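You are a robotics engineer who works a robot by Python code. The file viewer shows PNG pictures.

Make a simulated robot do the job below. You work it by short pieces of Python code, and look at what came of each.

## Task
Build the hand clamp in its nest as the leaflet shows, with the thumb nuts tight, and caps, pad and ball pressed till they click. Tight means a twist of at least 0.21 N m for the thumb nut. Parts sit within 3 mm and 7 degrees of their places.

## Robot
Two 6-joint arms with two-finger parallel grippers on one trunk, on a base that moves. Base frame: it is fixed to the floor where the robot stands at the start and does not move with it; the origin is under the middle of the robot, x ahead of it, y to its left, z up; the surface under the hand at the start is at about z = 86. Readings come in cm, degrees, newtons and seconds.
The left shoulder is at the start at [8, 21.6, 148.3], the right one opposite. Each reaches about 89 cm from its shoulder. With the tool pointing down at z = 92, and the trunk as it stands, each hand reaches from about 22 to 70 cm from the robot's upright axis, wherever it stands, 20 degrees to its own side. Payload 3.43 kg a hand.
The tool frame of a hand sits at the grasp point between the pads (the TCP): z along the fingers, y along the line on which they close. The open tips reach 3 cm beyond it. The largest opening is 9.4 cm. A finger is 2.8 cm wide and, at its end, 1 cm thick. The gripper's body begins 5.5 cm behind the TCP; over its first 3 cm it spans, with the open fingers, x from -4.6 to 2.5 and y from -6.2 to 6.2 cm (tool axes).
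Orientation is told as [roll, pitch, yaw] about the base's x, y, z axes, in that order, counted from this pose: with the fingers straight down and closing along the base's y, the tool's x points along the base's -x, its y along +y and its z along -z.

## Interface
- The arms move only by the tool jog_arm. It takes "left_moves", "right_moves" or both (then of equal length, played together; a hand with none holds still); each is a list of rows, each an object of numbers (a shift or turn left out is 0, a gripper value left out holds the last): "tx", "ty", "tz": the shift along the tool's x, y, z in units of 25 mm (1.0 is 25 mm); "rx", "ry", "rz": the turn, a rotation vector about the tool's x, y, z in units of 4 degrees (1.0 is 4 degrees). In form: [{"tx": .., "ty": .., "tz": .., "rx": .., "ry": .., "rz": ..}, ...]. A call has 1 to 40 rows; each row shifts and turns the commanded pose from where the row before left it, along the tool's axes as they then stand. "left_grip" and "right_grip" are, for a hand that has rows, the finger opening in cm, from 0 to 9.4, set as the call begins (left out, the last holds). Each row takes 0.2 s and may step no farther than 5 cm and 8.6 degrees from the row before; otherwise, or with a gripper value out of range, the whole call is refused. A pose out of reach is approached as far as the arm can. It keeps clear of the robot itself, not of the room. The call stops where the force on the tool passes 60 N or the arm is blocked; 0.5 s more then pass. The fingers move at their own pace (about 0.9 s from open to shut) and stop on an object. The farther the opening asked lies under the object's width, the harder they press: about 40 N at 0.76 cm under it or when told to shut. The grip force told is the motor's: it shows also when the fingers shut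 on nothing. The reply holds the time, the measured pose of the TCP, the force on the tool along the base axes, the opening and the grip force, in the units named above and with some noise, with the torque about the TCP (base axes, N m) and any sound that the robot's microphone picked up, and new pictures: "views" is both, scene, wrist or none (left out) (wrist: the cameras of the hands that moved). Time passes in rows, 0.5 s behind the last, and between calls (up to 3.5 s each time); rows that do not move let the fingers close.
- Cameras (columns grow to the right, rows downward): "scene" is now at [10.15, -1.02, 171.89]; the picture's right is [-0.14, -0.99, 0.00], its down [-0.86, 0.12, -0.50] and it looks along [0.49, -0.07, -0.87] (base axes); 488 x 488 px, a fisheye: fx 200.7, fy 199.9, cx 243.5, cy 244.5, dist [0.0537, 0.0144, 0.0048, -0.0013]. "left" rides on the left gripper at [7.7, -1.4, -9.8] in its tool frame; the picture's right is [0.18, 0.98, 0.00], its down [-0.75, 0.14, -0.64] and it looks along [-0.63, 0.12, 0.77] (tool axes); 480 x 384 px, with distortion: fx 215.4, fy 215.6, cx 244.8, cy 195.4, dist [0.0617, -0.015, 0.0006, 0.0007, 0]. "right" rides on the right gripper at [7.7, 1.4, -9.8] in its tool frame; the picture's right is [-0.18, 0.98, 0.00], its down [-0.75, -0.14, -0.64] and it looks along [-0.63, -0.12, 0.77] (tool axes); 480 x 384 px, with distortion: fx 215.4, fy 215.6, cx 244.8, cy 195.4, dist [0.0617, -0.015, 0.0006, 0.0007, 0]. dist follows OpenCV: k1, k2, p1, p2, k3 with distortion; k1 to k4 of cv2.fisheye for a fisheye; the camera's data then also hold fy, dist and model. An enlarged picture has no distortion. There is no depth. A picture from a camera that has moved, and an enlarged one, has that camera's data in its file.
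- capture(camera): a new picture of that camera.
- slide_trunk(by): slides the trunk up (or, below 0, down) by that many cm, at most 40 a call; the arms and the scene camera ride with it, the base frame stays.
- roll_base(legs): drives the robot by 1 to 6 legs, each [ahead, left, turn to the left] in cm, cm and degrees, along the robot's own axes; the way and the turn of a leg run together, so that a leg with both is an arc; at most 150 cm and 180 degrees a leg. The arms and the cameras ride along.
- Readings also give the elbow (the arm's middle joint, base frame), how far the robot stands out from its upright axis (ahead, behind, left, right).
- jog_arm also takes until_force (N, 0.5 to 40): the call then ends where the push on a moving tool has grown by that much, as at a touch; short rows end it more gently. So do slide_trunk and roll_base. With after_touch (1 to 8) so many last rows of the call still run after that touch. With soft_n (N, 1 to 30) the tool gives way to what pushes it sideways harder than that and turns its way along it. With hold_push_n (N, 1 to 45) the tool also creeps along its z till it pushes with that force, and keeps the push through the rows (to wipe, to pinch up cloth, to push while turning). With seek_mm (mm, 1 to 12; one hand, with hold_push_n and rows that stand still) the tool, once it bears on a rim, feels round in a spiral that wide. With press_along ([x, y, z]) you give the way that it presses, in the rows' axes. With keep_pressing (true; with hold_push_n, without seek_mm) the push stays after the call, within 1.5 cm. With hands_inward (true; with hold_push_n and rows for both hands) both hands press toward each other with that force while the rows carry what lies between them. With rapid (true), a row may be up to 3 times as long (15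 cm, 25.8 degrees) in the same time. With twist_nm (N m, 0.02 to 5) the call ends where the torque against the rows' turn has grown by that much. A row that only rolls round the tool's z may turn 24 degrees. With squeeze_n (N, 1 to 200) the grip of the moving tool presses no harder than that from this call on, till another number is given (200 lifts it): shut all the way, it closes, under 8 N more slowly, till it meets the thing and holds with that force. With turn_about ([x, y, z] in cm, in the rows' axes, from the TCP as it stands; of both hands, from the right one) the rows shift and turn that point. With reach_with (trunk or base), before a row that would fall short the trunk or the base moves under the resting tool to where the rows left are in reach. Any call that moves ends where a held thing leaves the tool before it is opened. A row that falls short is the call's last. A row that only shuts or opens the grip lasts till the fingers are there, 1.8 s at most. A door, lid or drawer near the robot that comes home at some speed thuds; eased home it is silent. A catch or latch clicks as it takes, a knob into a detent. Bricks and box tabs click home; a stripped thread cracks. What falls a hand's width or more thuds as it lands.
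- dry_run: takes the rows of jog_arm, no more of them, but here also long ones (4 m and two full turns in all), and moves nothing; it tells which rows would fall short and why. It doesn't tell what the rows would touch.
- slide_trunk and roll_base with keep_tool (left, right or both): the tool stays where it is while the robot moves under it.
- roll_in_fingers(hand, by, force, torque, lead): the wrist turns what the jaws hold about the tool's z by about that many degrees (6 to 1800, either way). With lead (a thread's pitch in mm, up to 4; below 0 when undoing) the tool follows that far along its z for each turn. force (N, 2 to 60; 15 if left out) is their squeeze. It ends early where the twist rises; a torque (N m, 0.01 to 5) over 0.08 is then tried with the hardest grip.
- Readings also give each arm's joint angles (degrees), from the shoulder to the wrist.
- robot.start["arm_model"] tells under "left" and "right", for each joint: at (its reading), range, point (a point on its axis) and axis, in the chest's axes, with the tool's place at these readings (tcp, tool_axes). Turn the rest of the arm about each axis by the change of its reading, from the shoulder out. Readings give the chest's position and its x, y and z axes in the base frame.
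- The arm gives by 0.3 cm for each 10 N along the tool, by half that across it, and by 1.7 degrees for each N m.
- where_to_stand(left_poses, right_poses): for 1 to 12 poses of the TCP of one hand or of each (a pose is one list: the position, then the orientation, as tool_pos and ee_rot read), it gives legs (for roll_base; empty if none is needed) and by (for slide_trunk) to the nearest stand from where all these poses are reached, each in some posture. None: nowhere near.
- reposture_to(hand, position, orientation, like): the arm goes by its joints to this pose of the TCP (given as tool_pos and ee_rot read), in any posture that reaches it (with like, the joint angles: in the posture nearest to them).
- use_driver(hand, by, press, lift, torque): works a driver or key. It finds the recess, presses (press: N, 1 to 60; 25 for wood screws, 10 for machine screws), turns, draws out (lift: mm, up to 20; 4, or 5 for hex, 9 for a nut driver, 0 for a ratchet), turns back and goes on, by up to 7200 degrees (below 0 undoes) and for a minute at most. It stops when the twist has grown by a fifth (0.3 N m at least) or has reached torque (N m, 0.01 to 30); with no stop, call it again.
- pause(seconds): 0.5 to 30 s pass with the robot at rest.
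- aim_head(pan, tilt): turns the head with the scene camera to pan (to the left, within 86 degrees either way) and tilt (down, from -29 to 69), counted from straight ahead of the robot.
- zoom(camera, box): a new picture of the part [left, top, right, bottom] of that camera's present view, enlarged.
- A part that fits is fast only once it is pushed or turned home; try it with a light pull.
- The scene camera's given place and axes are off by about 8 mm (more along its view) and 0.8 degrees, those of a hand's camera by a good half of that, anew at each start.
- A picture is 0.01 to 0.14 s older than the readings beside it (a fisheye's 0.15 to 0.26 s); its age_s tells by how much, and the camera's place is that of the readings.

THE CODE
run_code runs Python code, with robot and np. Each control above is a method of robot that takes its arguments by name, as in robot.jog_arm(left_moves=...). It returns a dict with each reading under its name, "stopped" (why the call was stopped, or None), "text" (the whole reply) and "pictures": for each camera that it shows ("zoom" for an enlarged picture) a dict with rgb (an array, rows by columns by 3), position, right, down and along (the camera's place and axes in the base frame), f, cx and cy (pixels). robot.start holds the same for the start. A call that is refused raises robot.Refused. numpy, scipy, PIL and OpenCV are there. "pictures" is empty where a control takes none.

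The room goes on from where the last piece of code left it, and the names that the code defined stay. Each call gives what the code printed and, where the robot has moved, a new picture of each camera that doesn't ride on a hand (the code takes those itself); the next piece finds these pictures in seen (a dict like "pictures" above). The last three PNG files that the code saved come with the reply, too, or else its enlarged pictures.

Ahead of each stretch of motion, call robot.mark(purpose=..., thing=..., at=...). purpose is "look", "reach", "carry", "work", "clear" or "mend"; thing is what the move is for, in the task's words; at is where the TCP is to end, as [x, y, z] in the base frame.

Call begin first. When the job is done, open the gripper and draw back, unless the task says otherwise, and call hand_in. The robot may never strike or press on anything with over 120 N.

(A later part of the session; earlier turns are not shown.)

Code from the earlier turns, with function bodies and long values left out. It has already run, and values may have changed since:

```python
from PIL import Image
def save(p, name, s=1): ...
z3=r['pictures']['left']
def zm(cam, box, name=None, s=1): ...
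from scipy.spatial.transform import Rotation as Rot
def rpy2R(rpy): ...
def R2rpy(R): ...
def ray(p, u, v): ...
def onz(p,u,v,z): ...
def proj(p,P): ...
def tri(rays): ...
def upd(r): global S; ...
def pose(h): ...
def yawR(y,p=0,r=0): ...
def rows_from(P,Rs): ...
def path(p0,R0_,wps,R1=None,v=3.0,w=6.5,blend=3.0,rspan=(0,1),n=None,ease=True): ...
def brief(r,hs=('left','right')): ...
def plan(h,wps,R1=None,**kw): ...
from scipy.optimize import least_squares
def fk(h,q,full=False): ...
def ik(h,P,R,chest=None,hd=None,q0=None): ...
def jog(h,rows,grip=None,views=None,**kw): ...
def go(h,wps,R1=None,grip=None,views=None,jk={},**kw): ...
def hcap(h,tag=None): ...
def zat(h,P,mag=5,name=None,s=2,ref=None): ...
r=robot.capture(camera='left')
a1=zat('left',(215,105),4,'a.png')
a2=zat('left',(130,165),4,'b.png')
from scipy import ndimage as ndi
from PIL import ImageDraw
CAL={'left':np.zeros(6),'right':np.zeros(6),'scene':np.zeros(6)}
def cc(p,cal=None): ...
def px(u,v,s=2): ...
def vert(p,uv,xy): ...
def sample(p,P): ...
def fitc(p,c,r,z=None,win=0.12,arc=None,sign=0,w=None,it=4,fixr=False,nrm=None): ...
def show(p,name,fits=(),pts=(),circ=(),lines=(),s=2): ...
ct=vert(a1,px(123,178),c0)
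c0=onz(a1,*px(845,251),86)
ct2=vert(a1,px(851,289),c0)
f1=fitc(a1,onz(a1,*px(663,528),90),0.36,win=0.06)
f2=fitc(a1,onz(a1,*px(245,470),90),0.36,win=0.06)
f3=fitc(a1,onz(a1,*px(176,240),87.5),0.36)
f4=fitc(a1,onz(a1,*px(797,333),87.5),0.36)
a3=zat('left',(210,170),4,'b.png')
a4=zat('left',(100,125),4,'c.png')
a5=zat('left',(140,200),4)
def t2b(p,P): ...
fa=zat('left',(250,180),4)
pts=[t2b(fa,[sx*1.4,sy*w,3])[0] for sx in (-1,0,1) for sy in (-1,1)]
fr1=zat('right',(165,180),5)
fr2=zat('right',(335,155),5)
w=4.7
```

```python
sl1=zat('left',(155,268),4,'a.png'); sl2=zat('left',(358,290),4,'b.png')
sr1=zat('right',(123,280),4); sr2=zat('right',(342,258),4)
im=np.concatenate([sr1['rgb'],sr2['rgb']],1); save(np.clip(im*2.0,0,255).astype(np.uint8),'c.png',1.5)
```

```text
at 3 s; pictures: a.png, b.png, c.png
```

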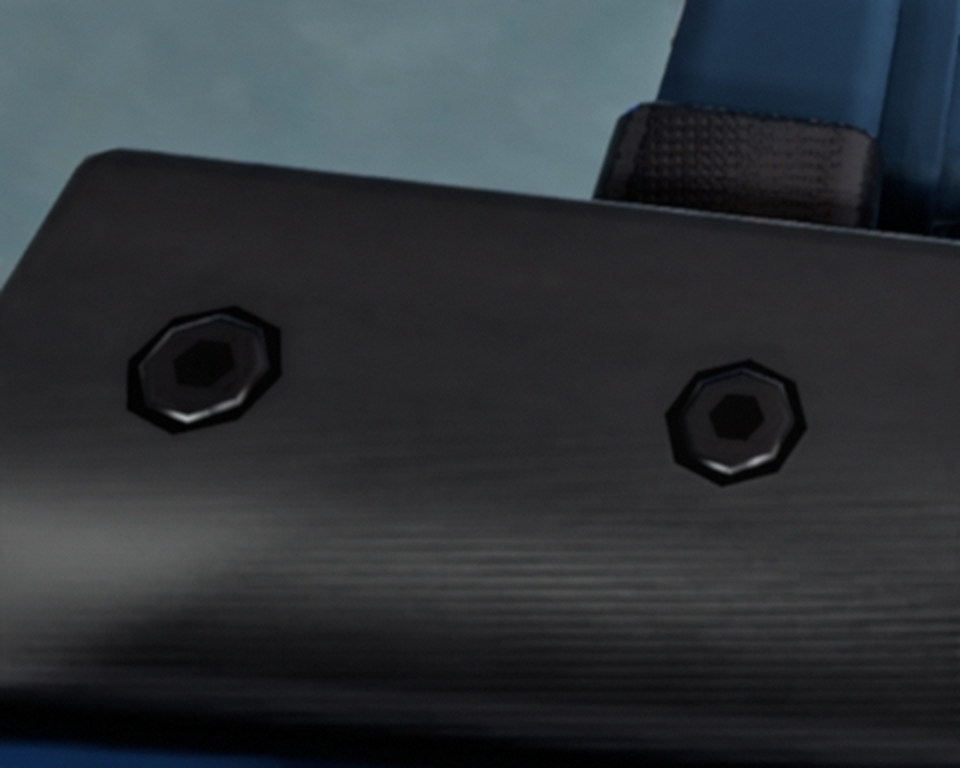

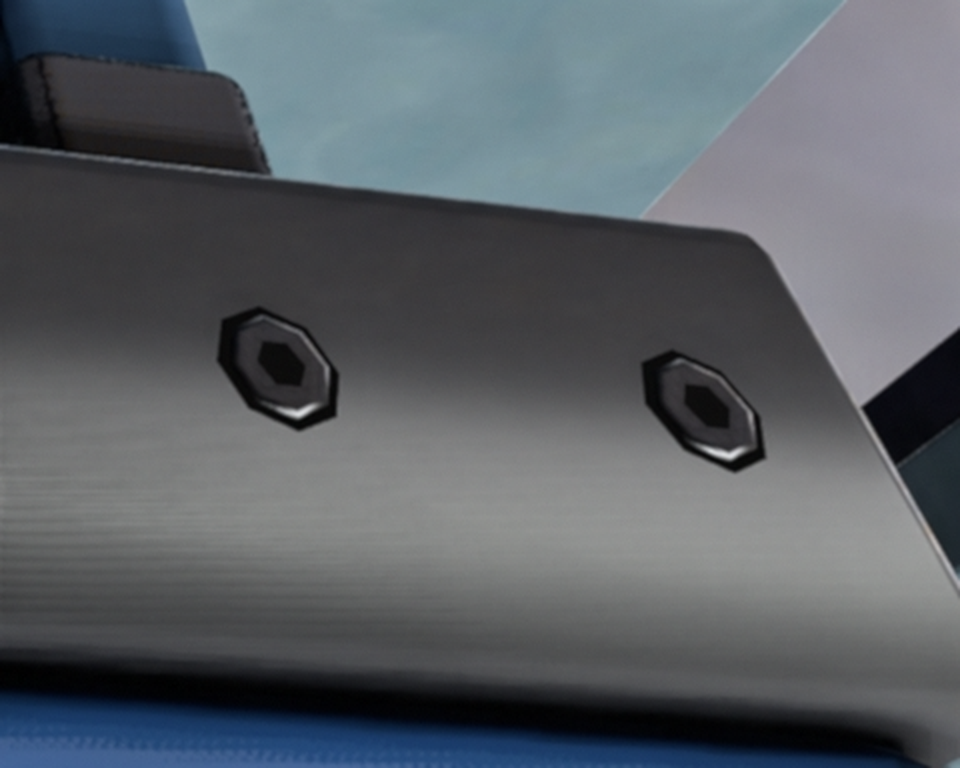

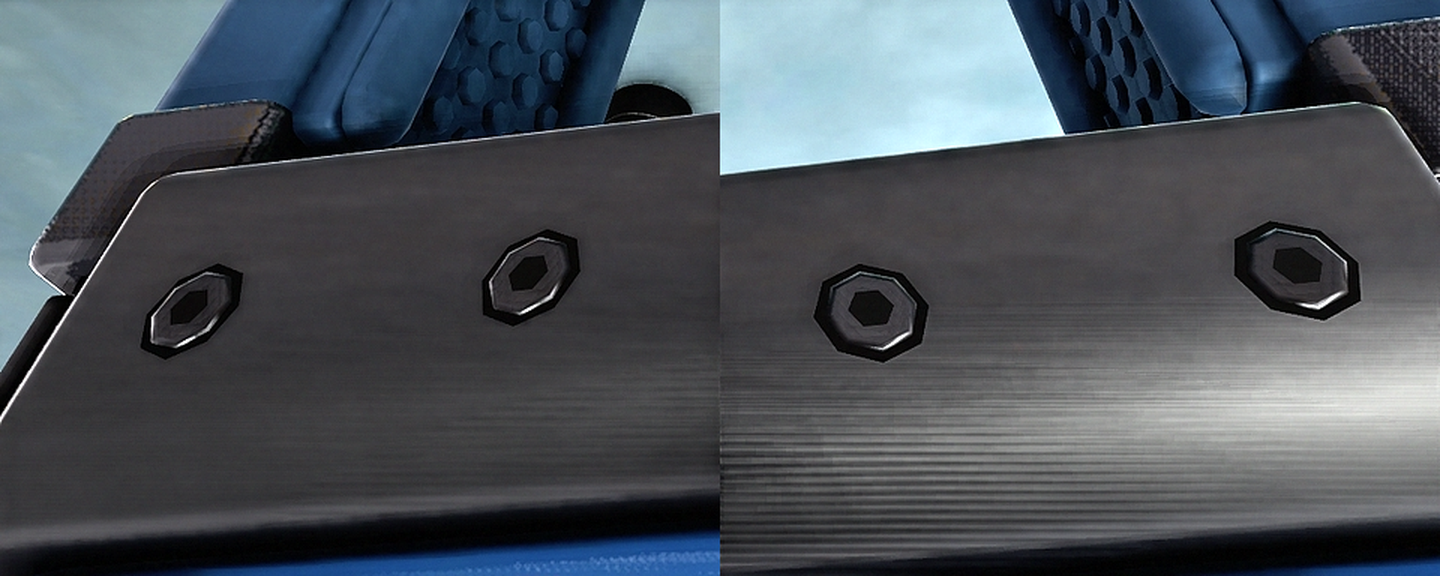

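```python
D=[]
for i in range(5):
    r=upd(robot.pause(seconds=0.5))
    a=robot.capture(camera='left')['pictures']['left']; b=robot.capture(camera='right')['pictures']['right']
    print(r['time_s'],r['left_tool_pos'],r['left_ee_rot'],a['position'],a['along']*100,'|',r['right_tool_pos'],r['right_ee_rot'],b['position'],b['along']*100,r['robot x, y, heading'],r['chest position'],r['left_width'],r['left_contact_force'])
```

```text
3.5 [42.1, 21.23, 99.55] [0.0, -0.1, 0.0] [ 34.38  19.76 109.4 ] [ 63.18  11.81 -76.6 ] | [50.78, -39.96, 99.9] [0.0, 0.0, 0.0] [ 43.04 -38.44 109.86] [ 62.95 -11.92 -76.79] [-0.12, -0.05, -0.1] [0.15, -0.06, 148.19] 2.93 [-1.4, 0.9, 0.1]
4.0 [42.11, 21.23, 99.55] [0.0, -0.1, 0.0] [ 34.39  19.76 109.4 ] [ 63.19  11.81 -76.59] | [50.78, -39.96, 99.9] [0.0, 0.0, 0.0] [ 43.04 -38.44 109.86] [ 62.95 -11.92 -76.79] [-0.12, -0.05, -0.1] [0.15, -0.06, 148.19] 2.93 [0.4, -0.1, -0.4]
4.5 [42.11, 21.23, 99.55] [0.0, -0.1, 0.0] [ 34.39  19.76 109.4 ] [ 63.2   11.81 -76.59] | [50.78, -39.96, 99.9] [0.0, 0.0, 0.0] [ 43.04 -38.44 109.86] [ 62.95 -11.92 -76.78] [-0.12, -0.05, -0.1] [0.15, -0.06, 148.19] 2.93 [0.0, 0.2, -0.5]
5.0 [42.11, 21.23, 99.55] [0.0, -0.1, 0.0] [ 34.39  19.76 109.4 ] [ 63.19  11.81 -76.59] | [50.78, -39.96, 99.9] [0.0, 0.0, 0.0] [ 43.04 -38.44 109.86] [ 62.95 -11.92 -76.78] [-0.12, -0.05, -0.1] [0.15, -0.06, 148.19] 2.93 [0.3, 0.3, 0.6]
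5.5 [42.11, 21.23, 99.55] [0.0, -0.1, 0.0] [ 34.39  19.76 109.4 ] [ 63.19  11.81 -76.6 ] | [50.78, -39.96, 99.9] [0.0, 0.0, 0.0] [ 43.04 -38.44 109.86] [ 62.95 -11.92 -76.79] [-0.12, -0.05, -0.1] [0.15, -0.06, 148.19] 2.93 [-0.1, -0.8, 0.8]
at 6 s; pictures: scene
```

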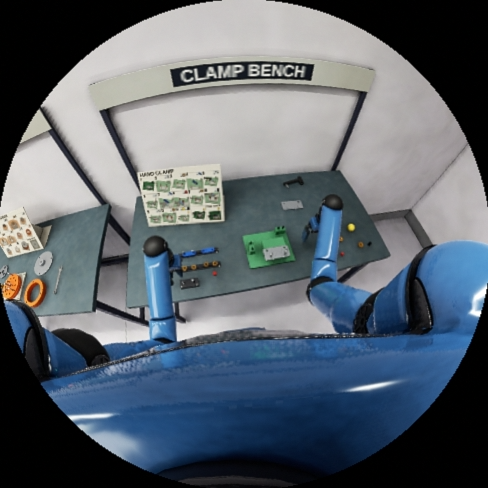

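```python
z3['h']='left'; z3['tp']=np.array(robot.start['left_tool_pos']); z3['tR']=rpy2R(robot.start['left_ee_rot'])
# tool-frame observations: (picture, uv, kind, args)
TOBS=[(fa,px(286,146),'tip',(1,-1,2.93)),(fa,px(661,210),'tip',(1,1,2.93)),(fa,px(580,470),'tip',(-1,1,2.93)),
      (fr1,px(522,167),'tip',(1,-1,9.4)),(fr1,px(668,485),'tip',(-1,-1,9.4)),(fr2,px(302,171),'tip',(1,1,9.4)),(fr2,px(292,560),'tip',(-1,1,9.4)),
      (z3,px(350,284),'tip',(1,-1,9.38)),(z3,px(636,334),'tip',(1,1,9.38)),
      (sl1,px(204,370),'so',-1),(sl1,px(736,423),'si',-1),(sl2,px(278,369),'si',1),(sl2,px(704,411),'so',1),
      (sr1,px(192,311,1.5),'so',-1),(sr1,px(531,277,1.5),'si',-1),(sr2,px(151,313,1.5),'si',1),(sr2,px(577,270,1.5),'so',1)]
WOBS=[]  # (picture, uv, name)
WPRI={}  # name: (xyz, sigma)
def ba(verbose=True,hands=('left','right')):
    names=sorted({o[2] for o in WOBS}); 
    views=sorted({(o[0]['h'],)+tuple(np.round(o[0]['position'],2)) for o in WOBS})
    vid=lambda p:views.index((p['h'],)+tuple(np.round(p['position'],2)))
    W0=[]
    for n in names:
        rs=[ray(cc(o[0]),*o[1]) for o in WOBS if o[2]==n]
        W0.append(WPRI[n][0] if n in WPRI else tri(rs)[0])
    g0=np.array([1.4,0.2,3.0,2.3,-6.3,1.9,3.8])
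    x0=np.r_[CAL['left'],CAL['right'],g0,np.zeros(6*len(views)),np.array(W0,float).ravel()]
    def res(x,det=False):
        cal={'left':x[:6],'right':x[6:12]}; g=x[12:19]; V=x[19:19+6*len(views)].reshape(-1,6); W=x[19+6*len(views):].reshape(-1,3); out=[]; rep=[]
        for p,uv,k,a in TOBS:
            P={'tip':lambda:[a[0]*g[0],a[1]*(a[2]/2+g[1]),g[2]],'si':lambda:[g[3],a*g[5],g[4]],'so':lambda:[g[3],a*g[6],g[4]]}[k]()
            o,d=ray(cc(p,cal[p['h']]),*uv); e=np.cross(t2b(p,P)[0]-o,d); out+=list(e/(0.06 if p['f']<300 else 0.03)); rep.append((k,p['h'],round(float(np.linalg.norm(e)),3)))
        for p,uv,n in WOBS:
            o,d=ray(cc(p,cal[p['h']]+V[vid(p)]),*uv); e=np.cross(W[names.index(n)]-o,d); out+=list(e/(0.06 if p['f']<300 else 0.015)); rep.append((n,p['h'],round(float(np.linalg.norm(e)),3)))
        for h in cal: out+=list(cal[h][:3]/0.3)+list(cal[h][3:]/0.35)
        out+=list((g-g0)/np.array([0.08,0.15,0.06,0.3,2,2,2]))
        out+=list((V/np.array([.025]*3+[.05]*3)).ravel())
        for n in names:
            if n in WPRI: out+=list((W[names.index(n)]-WPRI[n][0])/np.array(WPRI[n][1]))
        return (rep,cal,g,V,W) if det else np.array(out)
    s=least_squares(res,x0,loss='soft_l1'); rep,cal,g,V,W=res(s.x,True)
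    sd=np.sqrt(np.diag(np.linalg.pinv(s.jac.T@s.jac)))
    for h in hands: CAL[h]=cal[h].copy()
    if verbose:
        print('cal L',cal['left'],'sd',sd[:6]); print('cal R',cal['right'],'sd',sd[6:12]); print('g',g); print('worst',sorted(rep,key=lambda t:-t[2])[:6]); 
        if len(V): print('view corr max',np.abs(V).max(0))
    return dict(zip(names,W))
ba()
a1c=cc(a1)
c0=onz(a1c,*px(160,144),86); ct=vert(a1c,px(123,178),c0); print(c0,ct)
for b,t in (((669,429),(663,528)),((297,375),(245,470))):
    B=onz(a1c,*px(*b),ct[2]); print(B,vert(a1c,px(*t),B))
```

```text
cal L [-0.06 -0.55 -0.4   0.11  0.19 -0.07] sd [0.07 0.08 0.12 0.28 0.29 0.22]
cal R [-0.03 -0.15  0.09  0.08  0.19 -0.4 ] sd [0.06 0.08 0.11 0.27 0.23 0.17]
g [ 1.41  0.13  2.99  2.46 -6.42  2.19  4.  ]
worst [('tip', 'left', 0.149), ('tip', 'left', 0.119), ('tip', 'right', 0.052), ('tip', 'right', 0.051), ('tip', 'left', 0.022), ('tip', 'left', 0.018)]
[39.47 13.9  86.  ] [39.48 13.9  87.71]
[41.07 20.4  87.71] [41.07 20.4  90.82]
[41.27 15.9  87.71] [41.28 15.92 90.81]
at 6 s; pictures: none, as the robot has not moved
```

```python
robot.mark(purpose='reach',thing='first pivot pin',at=[41.07,20.4,92.3])
r=go('left',[[41.07,20.4,95.5],[41.07,20.4,92.3]],yawR(0),v=1.8,blend=2)
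b1=zat('left',(215,150),3,'a.png')
show(b1,'a.png',circ=[([41.07,20.4,90.82],.5),([41.28,15.9,90.82],.5)]);
b2=zat('left',[49,10,87.3],3,'b.png'); 
```

```text
left [40.9, 20.45, 92.29] [0.0, -0.1, 0.0] F [-0.8, 0.6, -0.1] T [-0.01, 0.0, 0.0] w 2.93 g 0.1
t 7.1 stopped: None ["left joints allow a turn about the tool's z of: [170.0, -170.0]"]
at 7 s; pictures: scene, a.png, b.png
```

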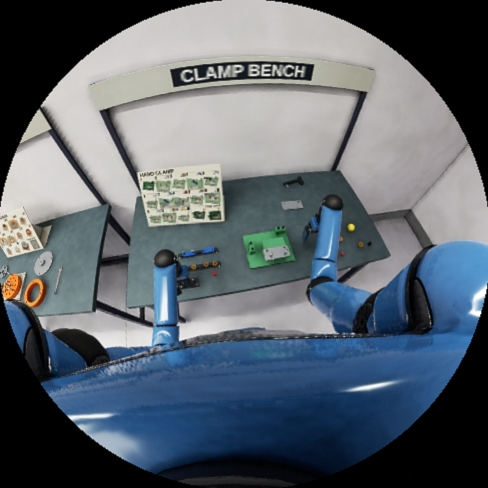

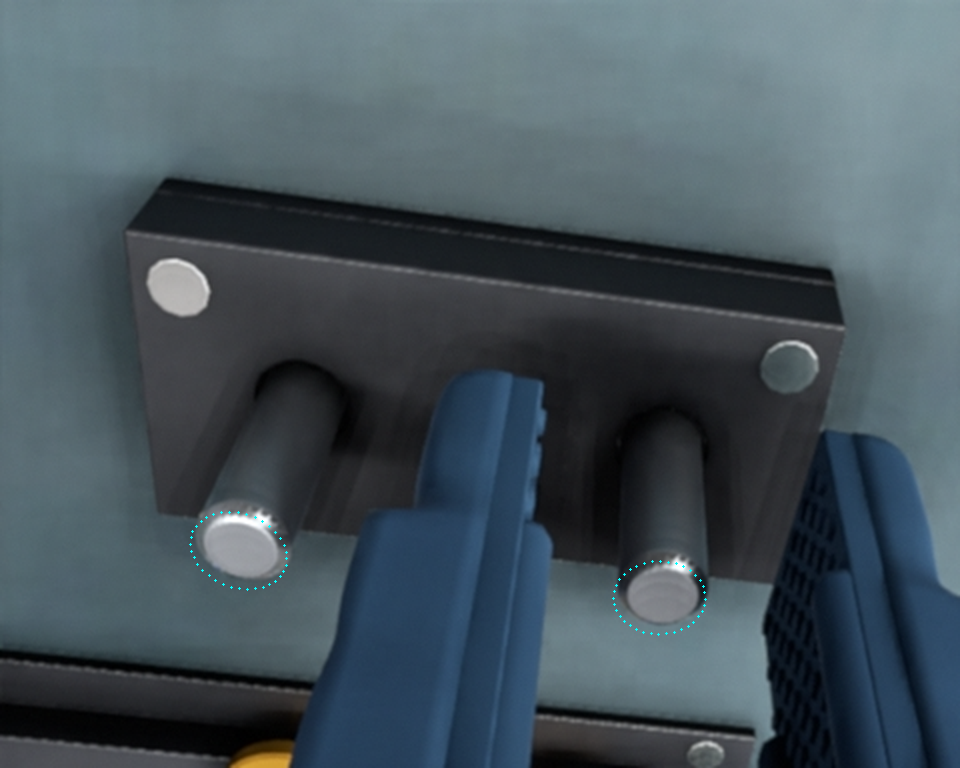

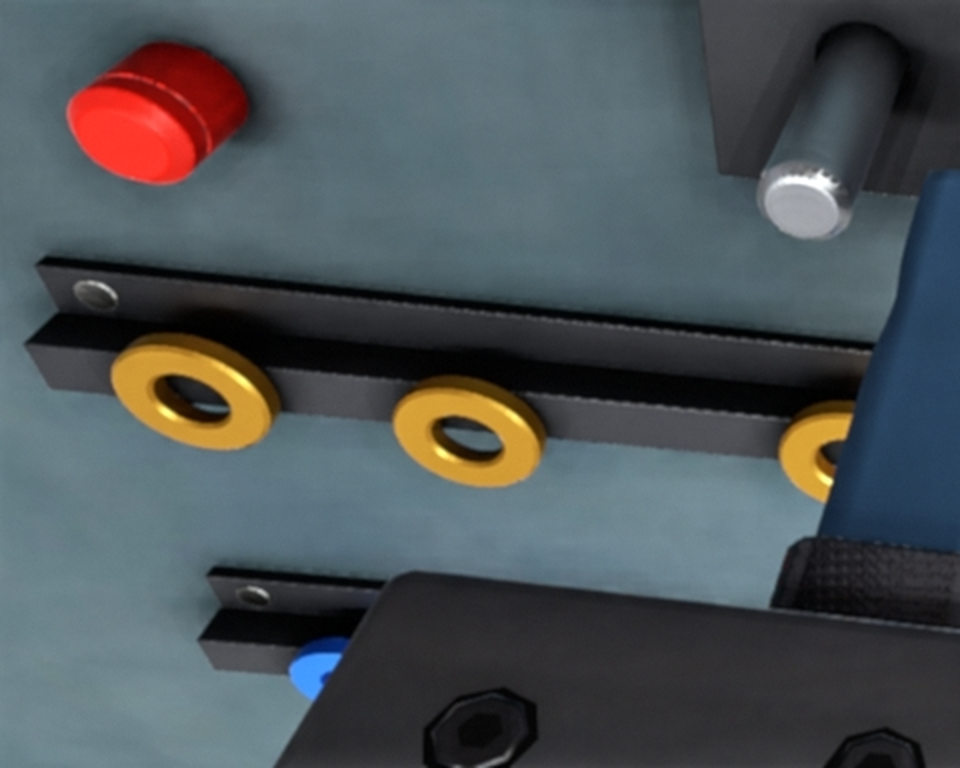

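```python
def ob(p,name,u,v,s=2): WOBS.append((p,px(u,v,s),name))
def obc(p,name,u,v,z,r,s=2,**kw):
    f=fitc(p,onz(cc(p),*px(u,v,s),z),r,**kw); WOBS.append((p,tuple(f['uv']),name)); return f
for p,L in ((a1,dict(hb1=(160,144),ht1=(123,178),hb2=(845,251),ht2=(851,289),ht3=(146,511))),(b1,dict(hb1=(166,179),ht1=(126,231),hb2=(831,270),ht2=(844,327),ht3=(159,512))),
            (a2,dict(r1=(66,179),r2=(55,265),r3=(215,586),r4=(206,659))),(b2,dict(r1=(36,265),r2=(25,345),r3=(207,575),r4=(198,639)))):
    for n,(u,v) in L.items(): ob(p,n,u,v)
fs=[obc(a1,'rv1',176,240,87.75,.34),obc(a1,'rv2',797,333,87.75,.34),obc(b1,'rv1',179,287,87.75,.34),obc(b1,'rv2',790,367,87.75,.34)]
ob(a1,'p1',661,533); ob(b1,'p1',662,598); ob(a1,'p2',242,473); ob(b1,'p2',240,549)
W=ba()
for k,v in W.items(): print(k,v)
```

```text
cal L [-0.07 -0.46 -0.39  0.47  0.25  0.01] sd [0.07 0.09 0.13 0.29 0.28 0.21]
cal R [-0.02 -0.08  0.1   0.34  0.15 -0.44] sd [0.06 0.09 0.11 0.32 0.22 0.18]
g [ 1.41  0.13  3.    2.4  -6.43  2.2   4.01]
worst [('tip', 'left', 0.146), ('tip', 'left', 0.113), ('tip', 'right', 0.057), ('tip', 'right', 0.044), ('tip', 'left', 0.028), ('tip', 'left', 0.023)]
view corr max [0.01 0.01 0.01 0.02 0.01 0.02]
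hb1 [39.31 13.97 86.25]
hb2 [38.95 22.24 86.18]
ht1 [39.39 13.92 87.7 ]
ht2 [38.98 22.23 87.79]
ht3 [43.22 14.09 87.68]
p1 [41.04 20.4  90.88]
p2 [41.23 15.91 90.86]
r1 [47.88  3.3  86.28]
r2 [48.82  3.34 87.08]
r3 [55.31  3.66 86.27]
r4 [56.32  3.63 86.99]
rv1 [39.88 14.52 87.87]
rv2 [39.54 21.69 87.91]
at 7 s; pictures: none, as the robot has not moved
```

```python
Z=[dict(tx=0.0)]
robot.mark(purpose='reach',thing='first pivot pin',at=[40.9,20.45,92.3])
r=jog('left',Z,grip=0.0,squeeze_n=25)
g1=zat('left',(245,165),4,'a.png')
p,_=pose('left')
robot.mark(purpose='carry',thing='first pivot pin',at=[p[0],p[1],100.2])
r=go('left',[[p[0]+.05,p[1],100.2]],v=2.0)
g2=zat('left',(245,150),4,'b.png')
sc=robot.capture(camera='scene')['pictures']['scene']
for uv in ((160,307),(185,320),(339,280),(365,266)): print(uv,onz(sc,*uv,2))
print(onz(sc,128,310,86),onz(sc,200,299,86),onz(sc,300,279,86),onz(sc,391,257,86))
```

```text
left [40.95, 20.43, 92.32] [0.0, 0.0, 0.0] F [0.7, -1.0, -0.5] T [-0.04, 0.04, 0.0] w 0.87 g 26.5
t 8.4 stopped: None ["left joints allow a turn about the tool's z of: [170.0, -170.0]"]
left [41.09, 20.23, 100.15] [0.0, -0.1, 0.0] F [-0.1, 0.1, -0.8] T [0.01, -0.01, 0.01] w 0.87 g 25.9
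t 10.1 stopped: None ["left joints allow a turn about the tool's z of: [170.0, -170.0]"]
(160, 307) [53.87 67.35  2.  ]
(185, 320) [40.56 44.67  2.  ]
(339, 280) [ 55.62 -98.87   2.  ]
(365, 266) [  64.35 -133.92    2.  ]
[31.8  49.89 86.  ] [34.26 14.88 86.  ] [ 37.13 -31.2   86.  ] [ 39.54 -88.22  86.  ]
at 10 s; pictures: scene, a.png, b.png
```

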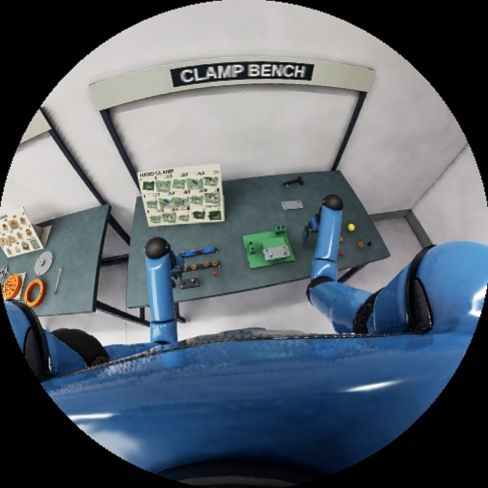

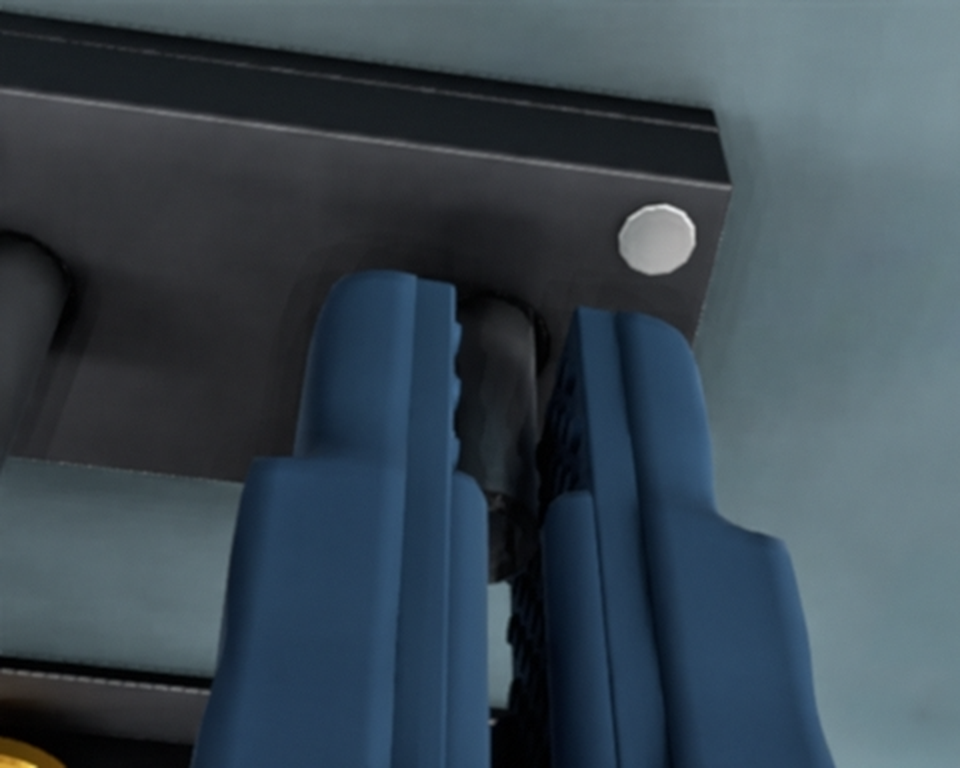

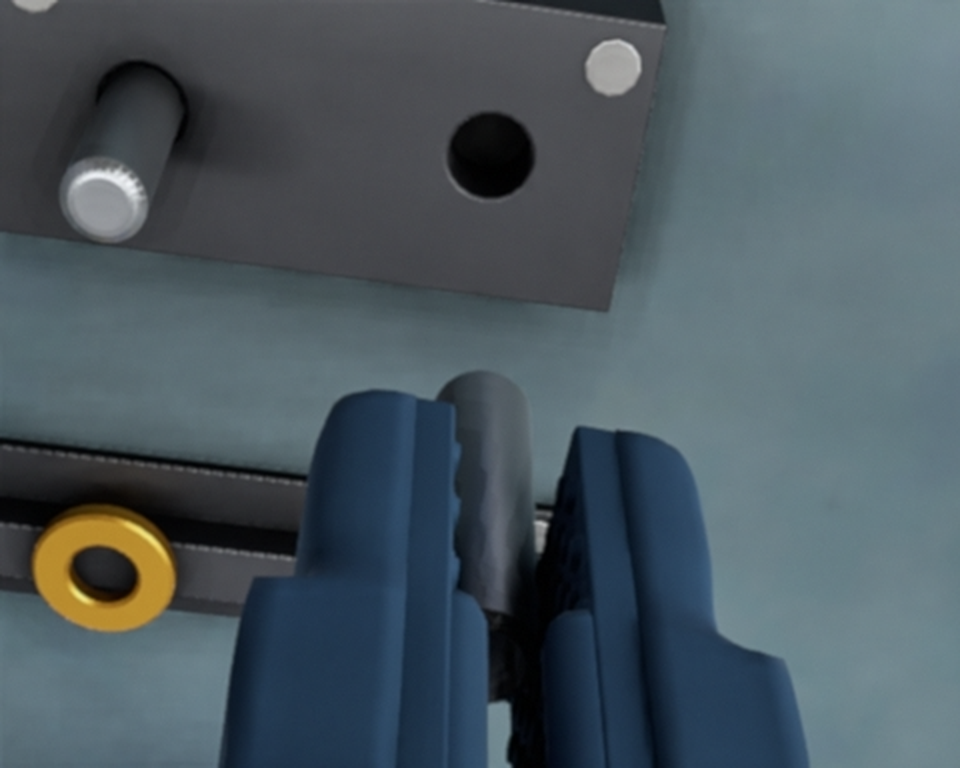

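```python
fs=[obc(g1,'rv2',657,240,87.9,.34),obc(g2,'rv2',613,68,87.9,.34)]; ob(g1,'ht2',731,186); ob(g2,'ht2',665,24); ob(g2,'p2',102,206)
TOBS+=[(g2,px(454,404),'tip',(1,-1,0.87)),(g2,px(578,427),'tip',(1,1,0.87))]
W=ba()
ra=zat('right',(143,105),4,'a.png'); rb=zat('right',(65,185),4,'b.png'); rc=zat('right',(420,75),4,'c.png'); rd=zat('right',(55,85),5); re_=zat('right',(175,225),5)
```

```text
cal L [-0.05 -0.51 -0.35  0.28  0.07 -0.13] sd [0.06 0.07 0.14 0.24 0.26 0.21]
cal R [-0.02 -0.12  0.15  0.21  0.16 -0.42] sd [0.06 0.08 0.13 0.27 0.22 0.17]
g [ 1.41  0.11  2.99  2.41 -6.39  2.19  4.  ]
worst [('tip', 'left', 0.165), ('tip', 'left', 0.15), ('tip', 'left', 0.124), ('tip', 'left', 0.092), ('tip', 'right', 0.052), ('tip', 'right', 0.049)]
view corr max [0.11 0.08 0.01 0.03 0.05 0.02]
at 10 s; pictures: a.png, b.png, c.png
```

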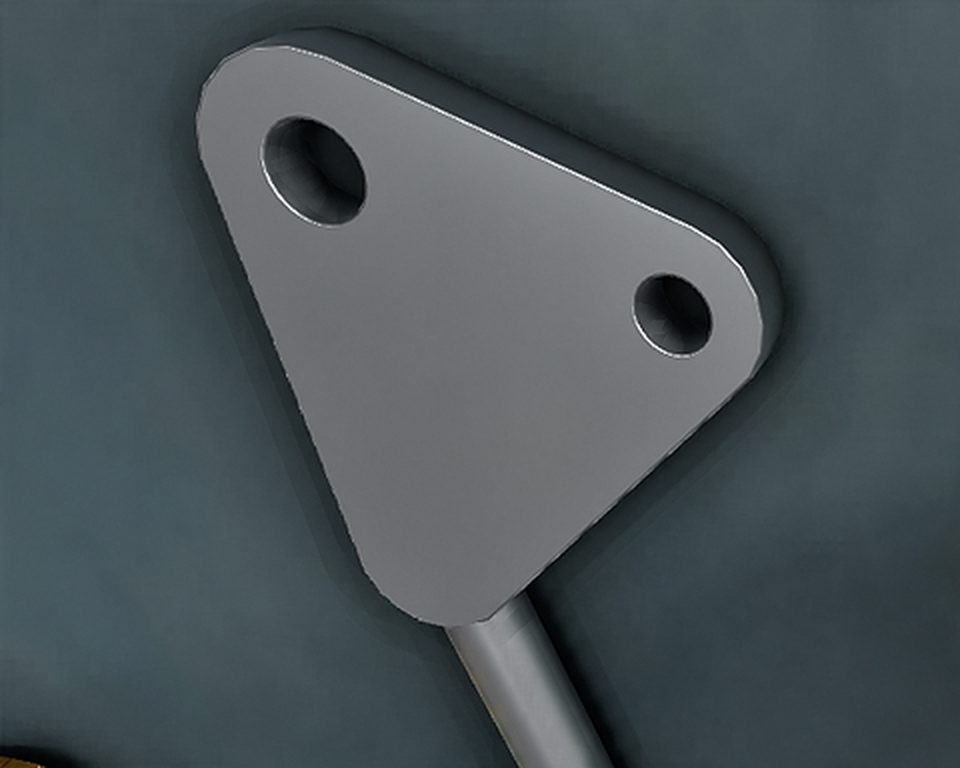

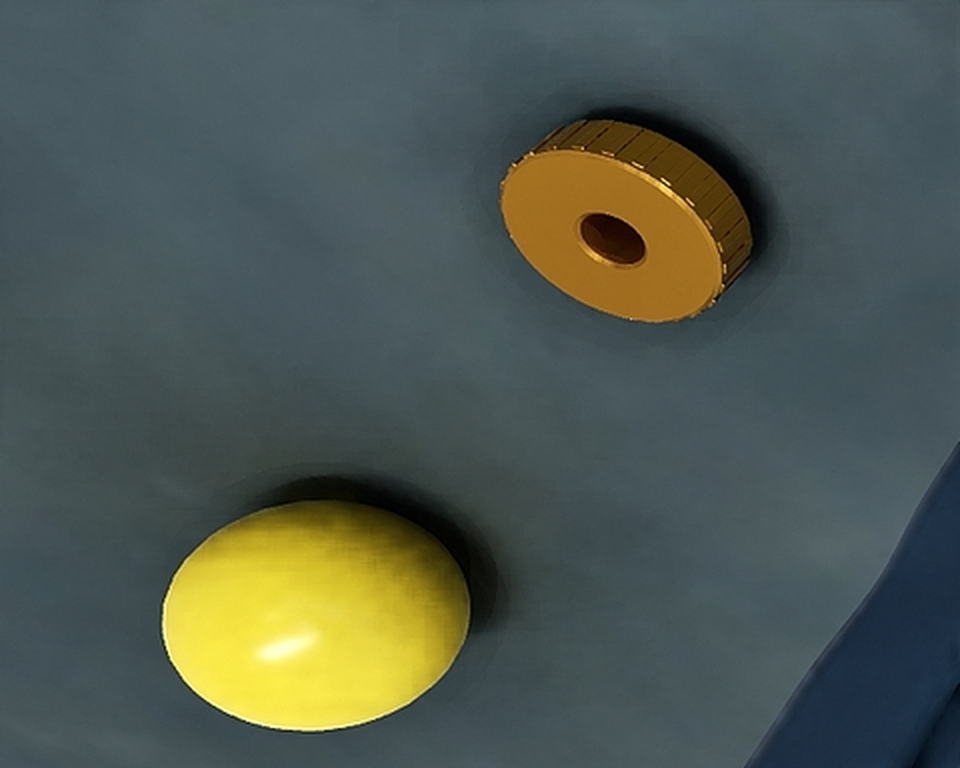

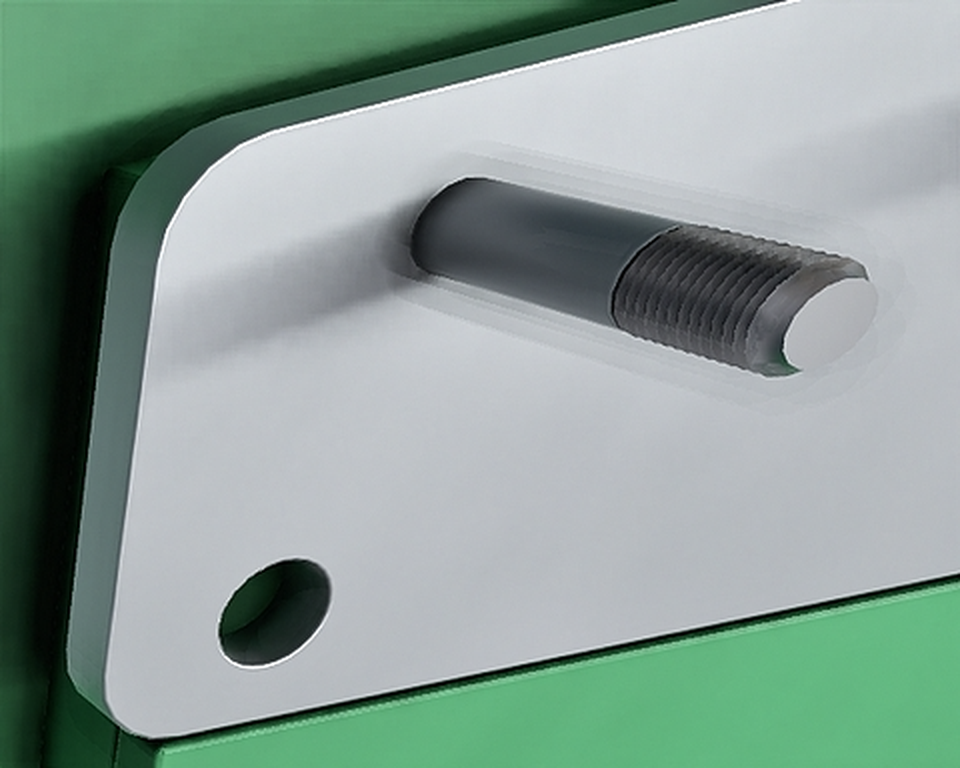

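```python
def cam_in_tool(p): return p['tR'].T@(p['position']-p['tp']), p['tR'].T@p['along']*100, p['tR'].T@p['right']*100
for n,p in dict(z3=z3,a1=a1,fa=fa,b1=b1,g1=g1,g2=g2,ra=ra,fr1=fr1).items(): print(n,p['tp'],p['position'],*cam_in_tool(p))
for n,p,uv in (('a1',a1,'rv2'),('b1',b1,'rv2'),('g1',g1,'rv2'),('g2',g2,'rv2')):
    o=[o for o in WOBS if o[0] is p and o[2]==uv][0]; print(n,onz(cc(p),*o[1],87.9))
r=upd(robot.pause(seconds=0.5)); brief(r,('left',)); print(r['left_joint angles'],r['chest position'],r['chest axes'])
g3=zat('left',(245,150),4); print(g3['position'],*cam_in_tool(g3))
f=fitc(g3,[39.54,21.69,87.9],.34); print(f['c'])
```

```text
z3 [ 62.82  11.1  111.45] [ 55.19   9.57 121.32] [ 7.65 -1.51 -9.86] [-63.26  11.68  76.56] [18.36 98.3   0.18]
a1 [42.09 21.24 99.55] [ 34.36  19.78 109.39] [ 7.7  -1.48 -9.86] [-63.    11.88  76.74] [18.44 98.28 -0.08]
fa [42.09 21.24 99.55] [ 34.36  19.78 109.39] [ 7.7  -1.48 -9.86] [-63.    11.88  76.74] [18.44 98.28 -0.08]
b1 [40.9  20.45 92.29] [ 33.21  18.91 102.21] [ 7.67 -1.54 -9.93] [-63.04  11.83  76.72] [18.37 98.3  -0.08]
g1 [40.95 20.43 92.32] [ 33.48  18.83 102.13] [ 7.47 -1.6  -9.81] [-63.09  11.68  76.69] [18.41 98.29  0.18]
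g2 [ 41.09  20.23 100.15] [ 33.35  18.87 110.05] [ 7.72 -1.36 -9.91] [-63.08  11.95  76.67] [18.55 98.26 -0.03]
ra [ 50.79 -39.96  99.9 ] [ 43.05 -38.44 109.86] [ 7.74  1.52 -9.96] [-62.95 -11.92  76.79] [-18.54  98.27   0.06]
fr1 [ 50.78 -39.96  99.9 ] [ 43.04 -38.44 109.87] [ 7.74  1.52 -9.97] [-62.95 -11.92  76.78] [-18.54  98.27   0.07]
a1 [39.63 21.63 87.9 ]
b1 [39.54 21.66 87.9 ]
g1 [39.7  21.55 87.9 ]
g2 [39.65 21.72 87.9 ]
left [41.11, 20.23, 100.12] [0.0, 0.0, 0.0] F [-0.1, -0.5, 0.2] T [0.01, 0.02, 0.02] w 0.87 g 26.1
t 10.6 stopped: None []
[-2.2, -2.3, 0.0, 114.7, 0.0, -112.4, 2.2] [0.15, -0.06, 148.19] [[1.0, 0.0, -0.0002], [0.0, 1.0, 0.0], [0.0002, 0.0, 1.0]]
[ 33.39  18.86 110.03] [ 7.72 -1.37 -9.91] [-63.14  11.94  76.62] [18.55 98.26 -0.03]
[39.66 21.72 87.9 ]
at 11 s; pictures: scene, 120_zoom.png
```

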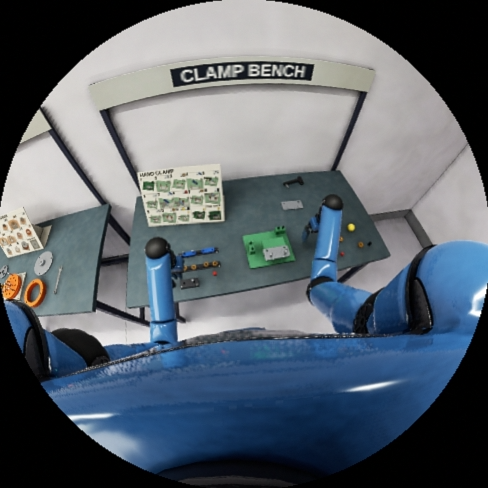

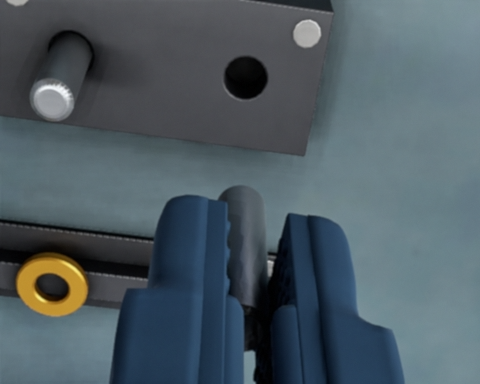

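```python
def mount(h):
    s=1 if h=='left' else -1
    al=np.array([-0.631,0.1185*s,0.7665]); al/=np.linalg.norm(al)
    ri=np.array([0.1845*s,0.9828,0]); ri-=al*(ri@al); ri/=np.linalg.norm(ri)
    return np.array([7.70,-1.445*s,-9.85]), np.stack([ri,np.cross(al,ri),al],1)
def fuse(p):
    if p.get('fused') or p['h']=='scene': return p
    pm,Rm=mount(p['h']); Rc=np.stack([p['right'],p['down'],p['along']],1).astype(float)
    Rt=Rot.from_matrix(np.array([Rc@Rm.T,p['tR']])).mean(weights=[.6,.4]).as_matrix()
    tp=0.5*(p['tp']+np.array(p['position'])-Rt@pm)
    p['tp'],p['tR']=tp,Rt; p['position']=tp+Rt@pm; p['right'],p['down'],p['along']=(Rt@Rm).T; p['fused']=True
    return p
for p in (z3,a1,a2,a3,a4,a5,fa,fr1,fr2,sl1,sl2,sr1,sr2,b1,b2,g1,g2,g3,ra,rb,rc,rd,re_): fuse(p)
_zat=zat
def zat(h,P,mag=5,name=None,s=2):
    ref=dict(robot.capture(camera=h)['pictures'][h]); ref['h']=h
    return fuse(_zat(h,P,mag,name,s,ref=cc(ref)))
def hcap(h,name=None):
    p=dict(robot.capture(camera=h)['pictures'][h]); p['h']=h; p['tp'],p['tR']=pose(h); fuse(p)
    if name: save(p,name,2)
    return p
def fpose(h):
    p=hcap(h); return p['tp'],p['tR']
def plan(h,wps,R1=None,start=None,**kw):
    p,R=start if start is not None else fpose(h)
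    P,Rs=path(p,R,wps,R1,**kw); return rows_from(P,Rs)
import inspect
VS=np.array([.05]*3+[.05]*3)
def ba(verbose=True,hands=('left','right')):
    names=sorted({o[2] for o in WOBS}); key=lambda p:(p['h'],)+tuple(np.round(p['position'],1))
    views=sorted({key(o[0]) for o in WOBS}); vi=[views.index(key(o[0])) for o in WOBS]; ni=[names.index(o[2]) for o in WOBS]
    def nd(p,uv):
        o,d=ray(p,*uv); Rc=np.stack([p['right'],p['down'],p['along']],1); return o,Rc,Rc.T@d
    WO=[nd(o[0],o[1]) for o in WOBS]; Wo=np.array([a[0] for a in WO]); WR=np.array([a[1] for a in WO]); Wd=np.array([a[2] for a in WO]); Wh=np.array([o[0]['h']=='right' for o in WOBS]).astype(int)
    Ws=np.array([0.06 if o[0]['f']<300 else 0.015 for o in WOBS])
    TO=[nd(o[0],o[1]) for o in TOBS]; To=np.array([mount(o[0]['h'])[0] for o in TOBS]); TR=np.array([mount(o[0]['h'])[1] for o in TOBS]); Td=np.array([a[2] for a in TO]); Th=np.array([o[0]['h']=='right' for o in TOBS]).astype(int)
    Ts=np.array([0.06 if o[0]['f']<300 else 0.025 for o in TOBS])
    W0=[WPRI[n][0] if n in WPRI else tri([ray(cc(o[0]),*o[1]) for o in WOBS if o[2]==n])[0] for n in names]
    g0=np.array([1.4,0.15,3.0,2.4,-6.4,2.2,4.0]); nv=len(views)
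    x0=np.r_[CAL['left'],CAL['right'],g0,np.zeros(6*nv),np.array(W0,float).ravel()]
    def err(P,o,R,d,c):
        return np.cross(P-o-np.einsum('nij,nj->ni',R,c[:,:3]),np.einsum('nij,nj->ni',R,Rot.from_rotvec(c[:,3:],degrees=True).apply(d)))
    def res(x,det=False):
        cal=x[:12].reshape(2,6); g=x[12:19]; V=x[19:19+6*nv].reshape(-1,6); W=x[19+6*nv:].reshape(-1,3)
        TP=np.array([[a[0]*g[0],a[1]*(a[2]/2+g[1]),g[2]] if k=='tip' else [g[3],a*g[5 if k=='si' else 6],g[4]] for _,_,k,a in TOBS])
        e1=err(TP,To,TR,Td,cal[Th]); e2=err(W[ni],Wo,WR,Wd,cal[Wh]+V[vi])
        if det: return e1,e2,cal,g,V,W
        out=[(e1/Ts[:,None]).ravel(),(e2/Ws[:,None]).ravel(),(cal/np.array([.3]*3+[.35]*3)).ravel(),(g-g0)/np.array([0.08,0.15,0.06,0.3,2,2,2]),(V/VS).ravel()]
        out+=[(W[i]-WPRI[n][0])/np.array(WPRI[n][1]) for i,n in enumerate(names) if n in WPRI]
        return np.concatenate(out)
    s=least_squares(res,x0,loss='soft_l1',f_scale=1.5); e1,e2,cal,g,V,W=res(s.x,True)
    sd=np.sqrt(np.diag(np.linalg.pinv(s.jac.T@s.jac)))
    for h in hands: CAL[h]=cal[int(h=='right')].copy()
    global VC; VC={k:V[i] for i,k in enumerate(views)}
    if verbose:
        print('cal L',cal[0],'sd',sd[:6]); print('cal R',cal[1],'sd',sd[6:12]); print('g',g)
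        rep=[(o[2],o[0]['h'],round(float(np.linalg.norm(e)),3)) for o,e in list(zip(TOBS,e1))+list(zip(WOBS,e2))]
        print('worst',sorted(rep,key=lambda t:-t[2])[:6]); print('view corr max',np.abs(V).max(0))
    return dict(zip(names,W))
W=ba()
for k,v in W.items(): print(k,v)
for b in ((18,-21),):
    ch=np.array([b[0]+.27,b[1],148.19])
    for h,P,y in (('left',[41.2,15.9,100],0),('left',[41.2,15.9,92.3],0),('left',[44.5,6.7,89.3],0),('left',[52,-27,100],0),('left',[49,20.5,90],90),('right',[45,-57,89.3],0),('right',[48,-49,89.3],0),('right',[49,-26,100],0),('right',[80.5,-39,89.2],0),('right',[56,-15,100],90)):
        print(h,P,ik(h,P,yawR(y),ch,0))
```

```text
cal L [-0.08 -0.52 -0.31  0.29  0.15 -0.06] sd [0.06 0.08 0.09 0.25 0.23 0.17]
cal R [ 0.02 -0.1   0.06  0.28  0.18 -0.43] sd [0.05 0.08 0.08 0.26 0.19 0.14]
g [ 1.41  0.1   2.99  2.44 -6.38  2.17  3.96]
worst [('tip', 'left', 0.066), ('tip', 'right', 0.052), ('tip', 'right', 0.042), ('tip', 'left', 0.029), ('tip', 'right', 0.024), ('tip', 'left', 0.022)]
view corr max [0.05 0.05 0.03 0.01 0.   0.01]
hb1 [39.44 13.93 86.09]
hb2 [39.08 22.24 86.01]
ht1 [39.51 13.89 87.55]
ht2 [39.08 22.22 87.66]
ht3 [43.36 14.06 87.55]
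p1 [41.15 20.4  90.74]
p2 [41.35 15.9  90.73]
r1 [48.05  3.22 86.17]
r2 [48.99  3.25 86.98]
r3 [55.52  3.57 86.18]
r4 [56.54  3.54 86.91]
rv1 [40.01 14.5  87.72]
rv2 [39.67 21.69 87.73]
left [41.2, 15.9, 100] (array([  45.7,  -21.2,    0. ,  131.3,   -0. , -110.1,  -45.7]), 0.0, 4.9)
left [41.2, 15.9, 92.3] (array([ 45.7, -22.7,   0. , 118.3,  -0. , -95.7, -45.7]), 0.0, 19.3)
left [44.5, 6.7, 89.3] (array([ 18.6, -25.8,   0. , 114.9,  -0. , -89.2, -18.6]), 0.0, 25.8)
left [52, -27, 100] (array([ -47. ,    4.9,    0. ,  106.4,    0. , -111.3,   47. ]), 0.0, 3.7)
left [49, 20.5, 90] (array([ 41.2,  -8.5,   0. , 102.8,  -0. , -94.3,  48.8]), 0.0, 20.7)
right [45, -57, 89.3] (array([ 37.6, -18.8,   0. , 110.2,  -0. , -91.4, -37.6]), 0.0, 23.6)
right [48, -49, 89.3] (array([ 16.5, -20.3,   0. , 111.3,   0. , -91. , -16.5]), 0.0, 24.0)
right [49, -26, 100] (array([ -36. ,  -10. ,    0. ,  122.3,    0. , -112.3,   36. ]), 0.0, 2.7)
right [80.5, -39, 89.2] (array([ -3.8,  36.7,   0. ,  38.6,   0. , -75.3,   3.7]), 0.0, 36.6)
right [56, -15, 100] (array([ -42.8,    9.2,    0. ,  100.9,    0. , -110.1,  -47.2]), 0.0, 4.9)
at 11 s; pictures: none, as the robot has not moved
```

```python
def dry(h,wps,R1=None,**kw):
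    return robot.dry_run(**{h+'_moves':plan(h,wps,R1,**kw)})['text']
for b in ((18,-21),(14,-20),(10,-18)):
    o=np.array([b[0],b[1],0])
    for P,y in (([41.3,15.9,92.3],0),([44.5,6.7,89.3],0),([52,-27,99],0),([49,20.5,90],90),([49,20.5,90],-90)):
        P=np.array(P)-o
        print(b,P,y,dry('left',[[P[0],P[1],99.0],P],yawR(y),v=4.5,w=8)[:150])
```

```text
(18, -21) [23.3 36.9 92.3] 0 left hand would fall short: row 6, 7, 8, 9, 10 (row 6: the arm would meet the robot's body; short by 1.4 cm and 0.0 degrees; no clear posture reaches 
(18, -21) [26.5 27.7 89.3] 0 every row is in reach
(18, -21) [34 -6 99] 0 every row is in reach
(18, -21) [31.  41.5 90. ] 90 every row is in reach
(18, -21) [31.  41.5 90. ] -90 every row is in reach
(14, -20) [27.3 35.9 92.3] 0 left hand would fall short: row 6, 7, 8 (row 6: the arm would meet the robot's body; short by 2.4 cm and 0.0 degrees; no clear posture reaches the las
(14, -20) [30.5 26.7 89.3] 0 every row is in reach
(14, -20) [38 -7 99] 0 every row is in reach
(14, -20) [35.  40.5 90. ] 90 every row is in reach
(14, -20) [35.  40.5 90. ] -90 every row is in reach
(10, -18) [31.3 33.9 92.3] 0 every row is in reach
(10, -18) [34.5 24.7 89.3] 0 every row is in reach
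(10, -18) [42 -9 99] 0 every row is in reach
(10, -18) [39.  38.5 90. ] 90 every row is in reach
(10, -18) [39.  38.5 90. ] -90 every row is in reach
at 11 s; pictures: scene
```

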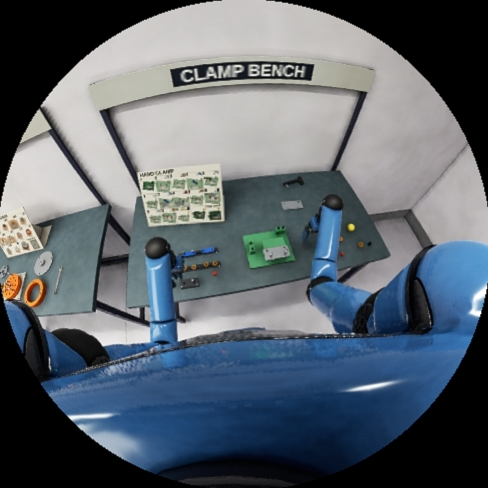

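```python
robot.mark(purpose='carry',thing='first pivot pin',at=[51.9,-18,97.5])
r=upd(robot.roll_base(legs=[[8,-17,0]])); brief(r); print(r['robot x, y, heading'],r['stands out'])
c1=hcap('left','a.png'); c2=hcap('right','b.png')
sN=zat('scene',[54,-20,89],8,'c.png')
```

```text
left [49.24, 3.1, 100.02] [0.1, 0.0, 0.1] F [-0.4, -0.6, -0.3] T [0.02, -0.02, 0.03] w 0.87 g 26.1
right [58.97, -57.17, 99.8] [0.1, 0.1, 0.1] F [0.5, -0.7, 0.7] T [0.04, -0.02, -0.03] w 9.4 g 0.0
t 12.7 stopped: None []
[7.96, -17.29, 0.1] [55.9, 40.4, 34.5, 46.4]
at 13 s; pictures: scene, a.png, b.png, c.png
```

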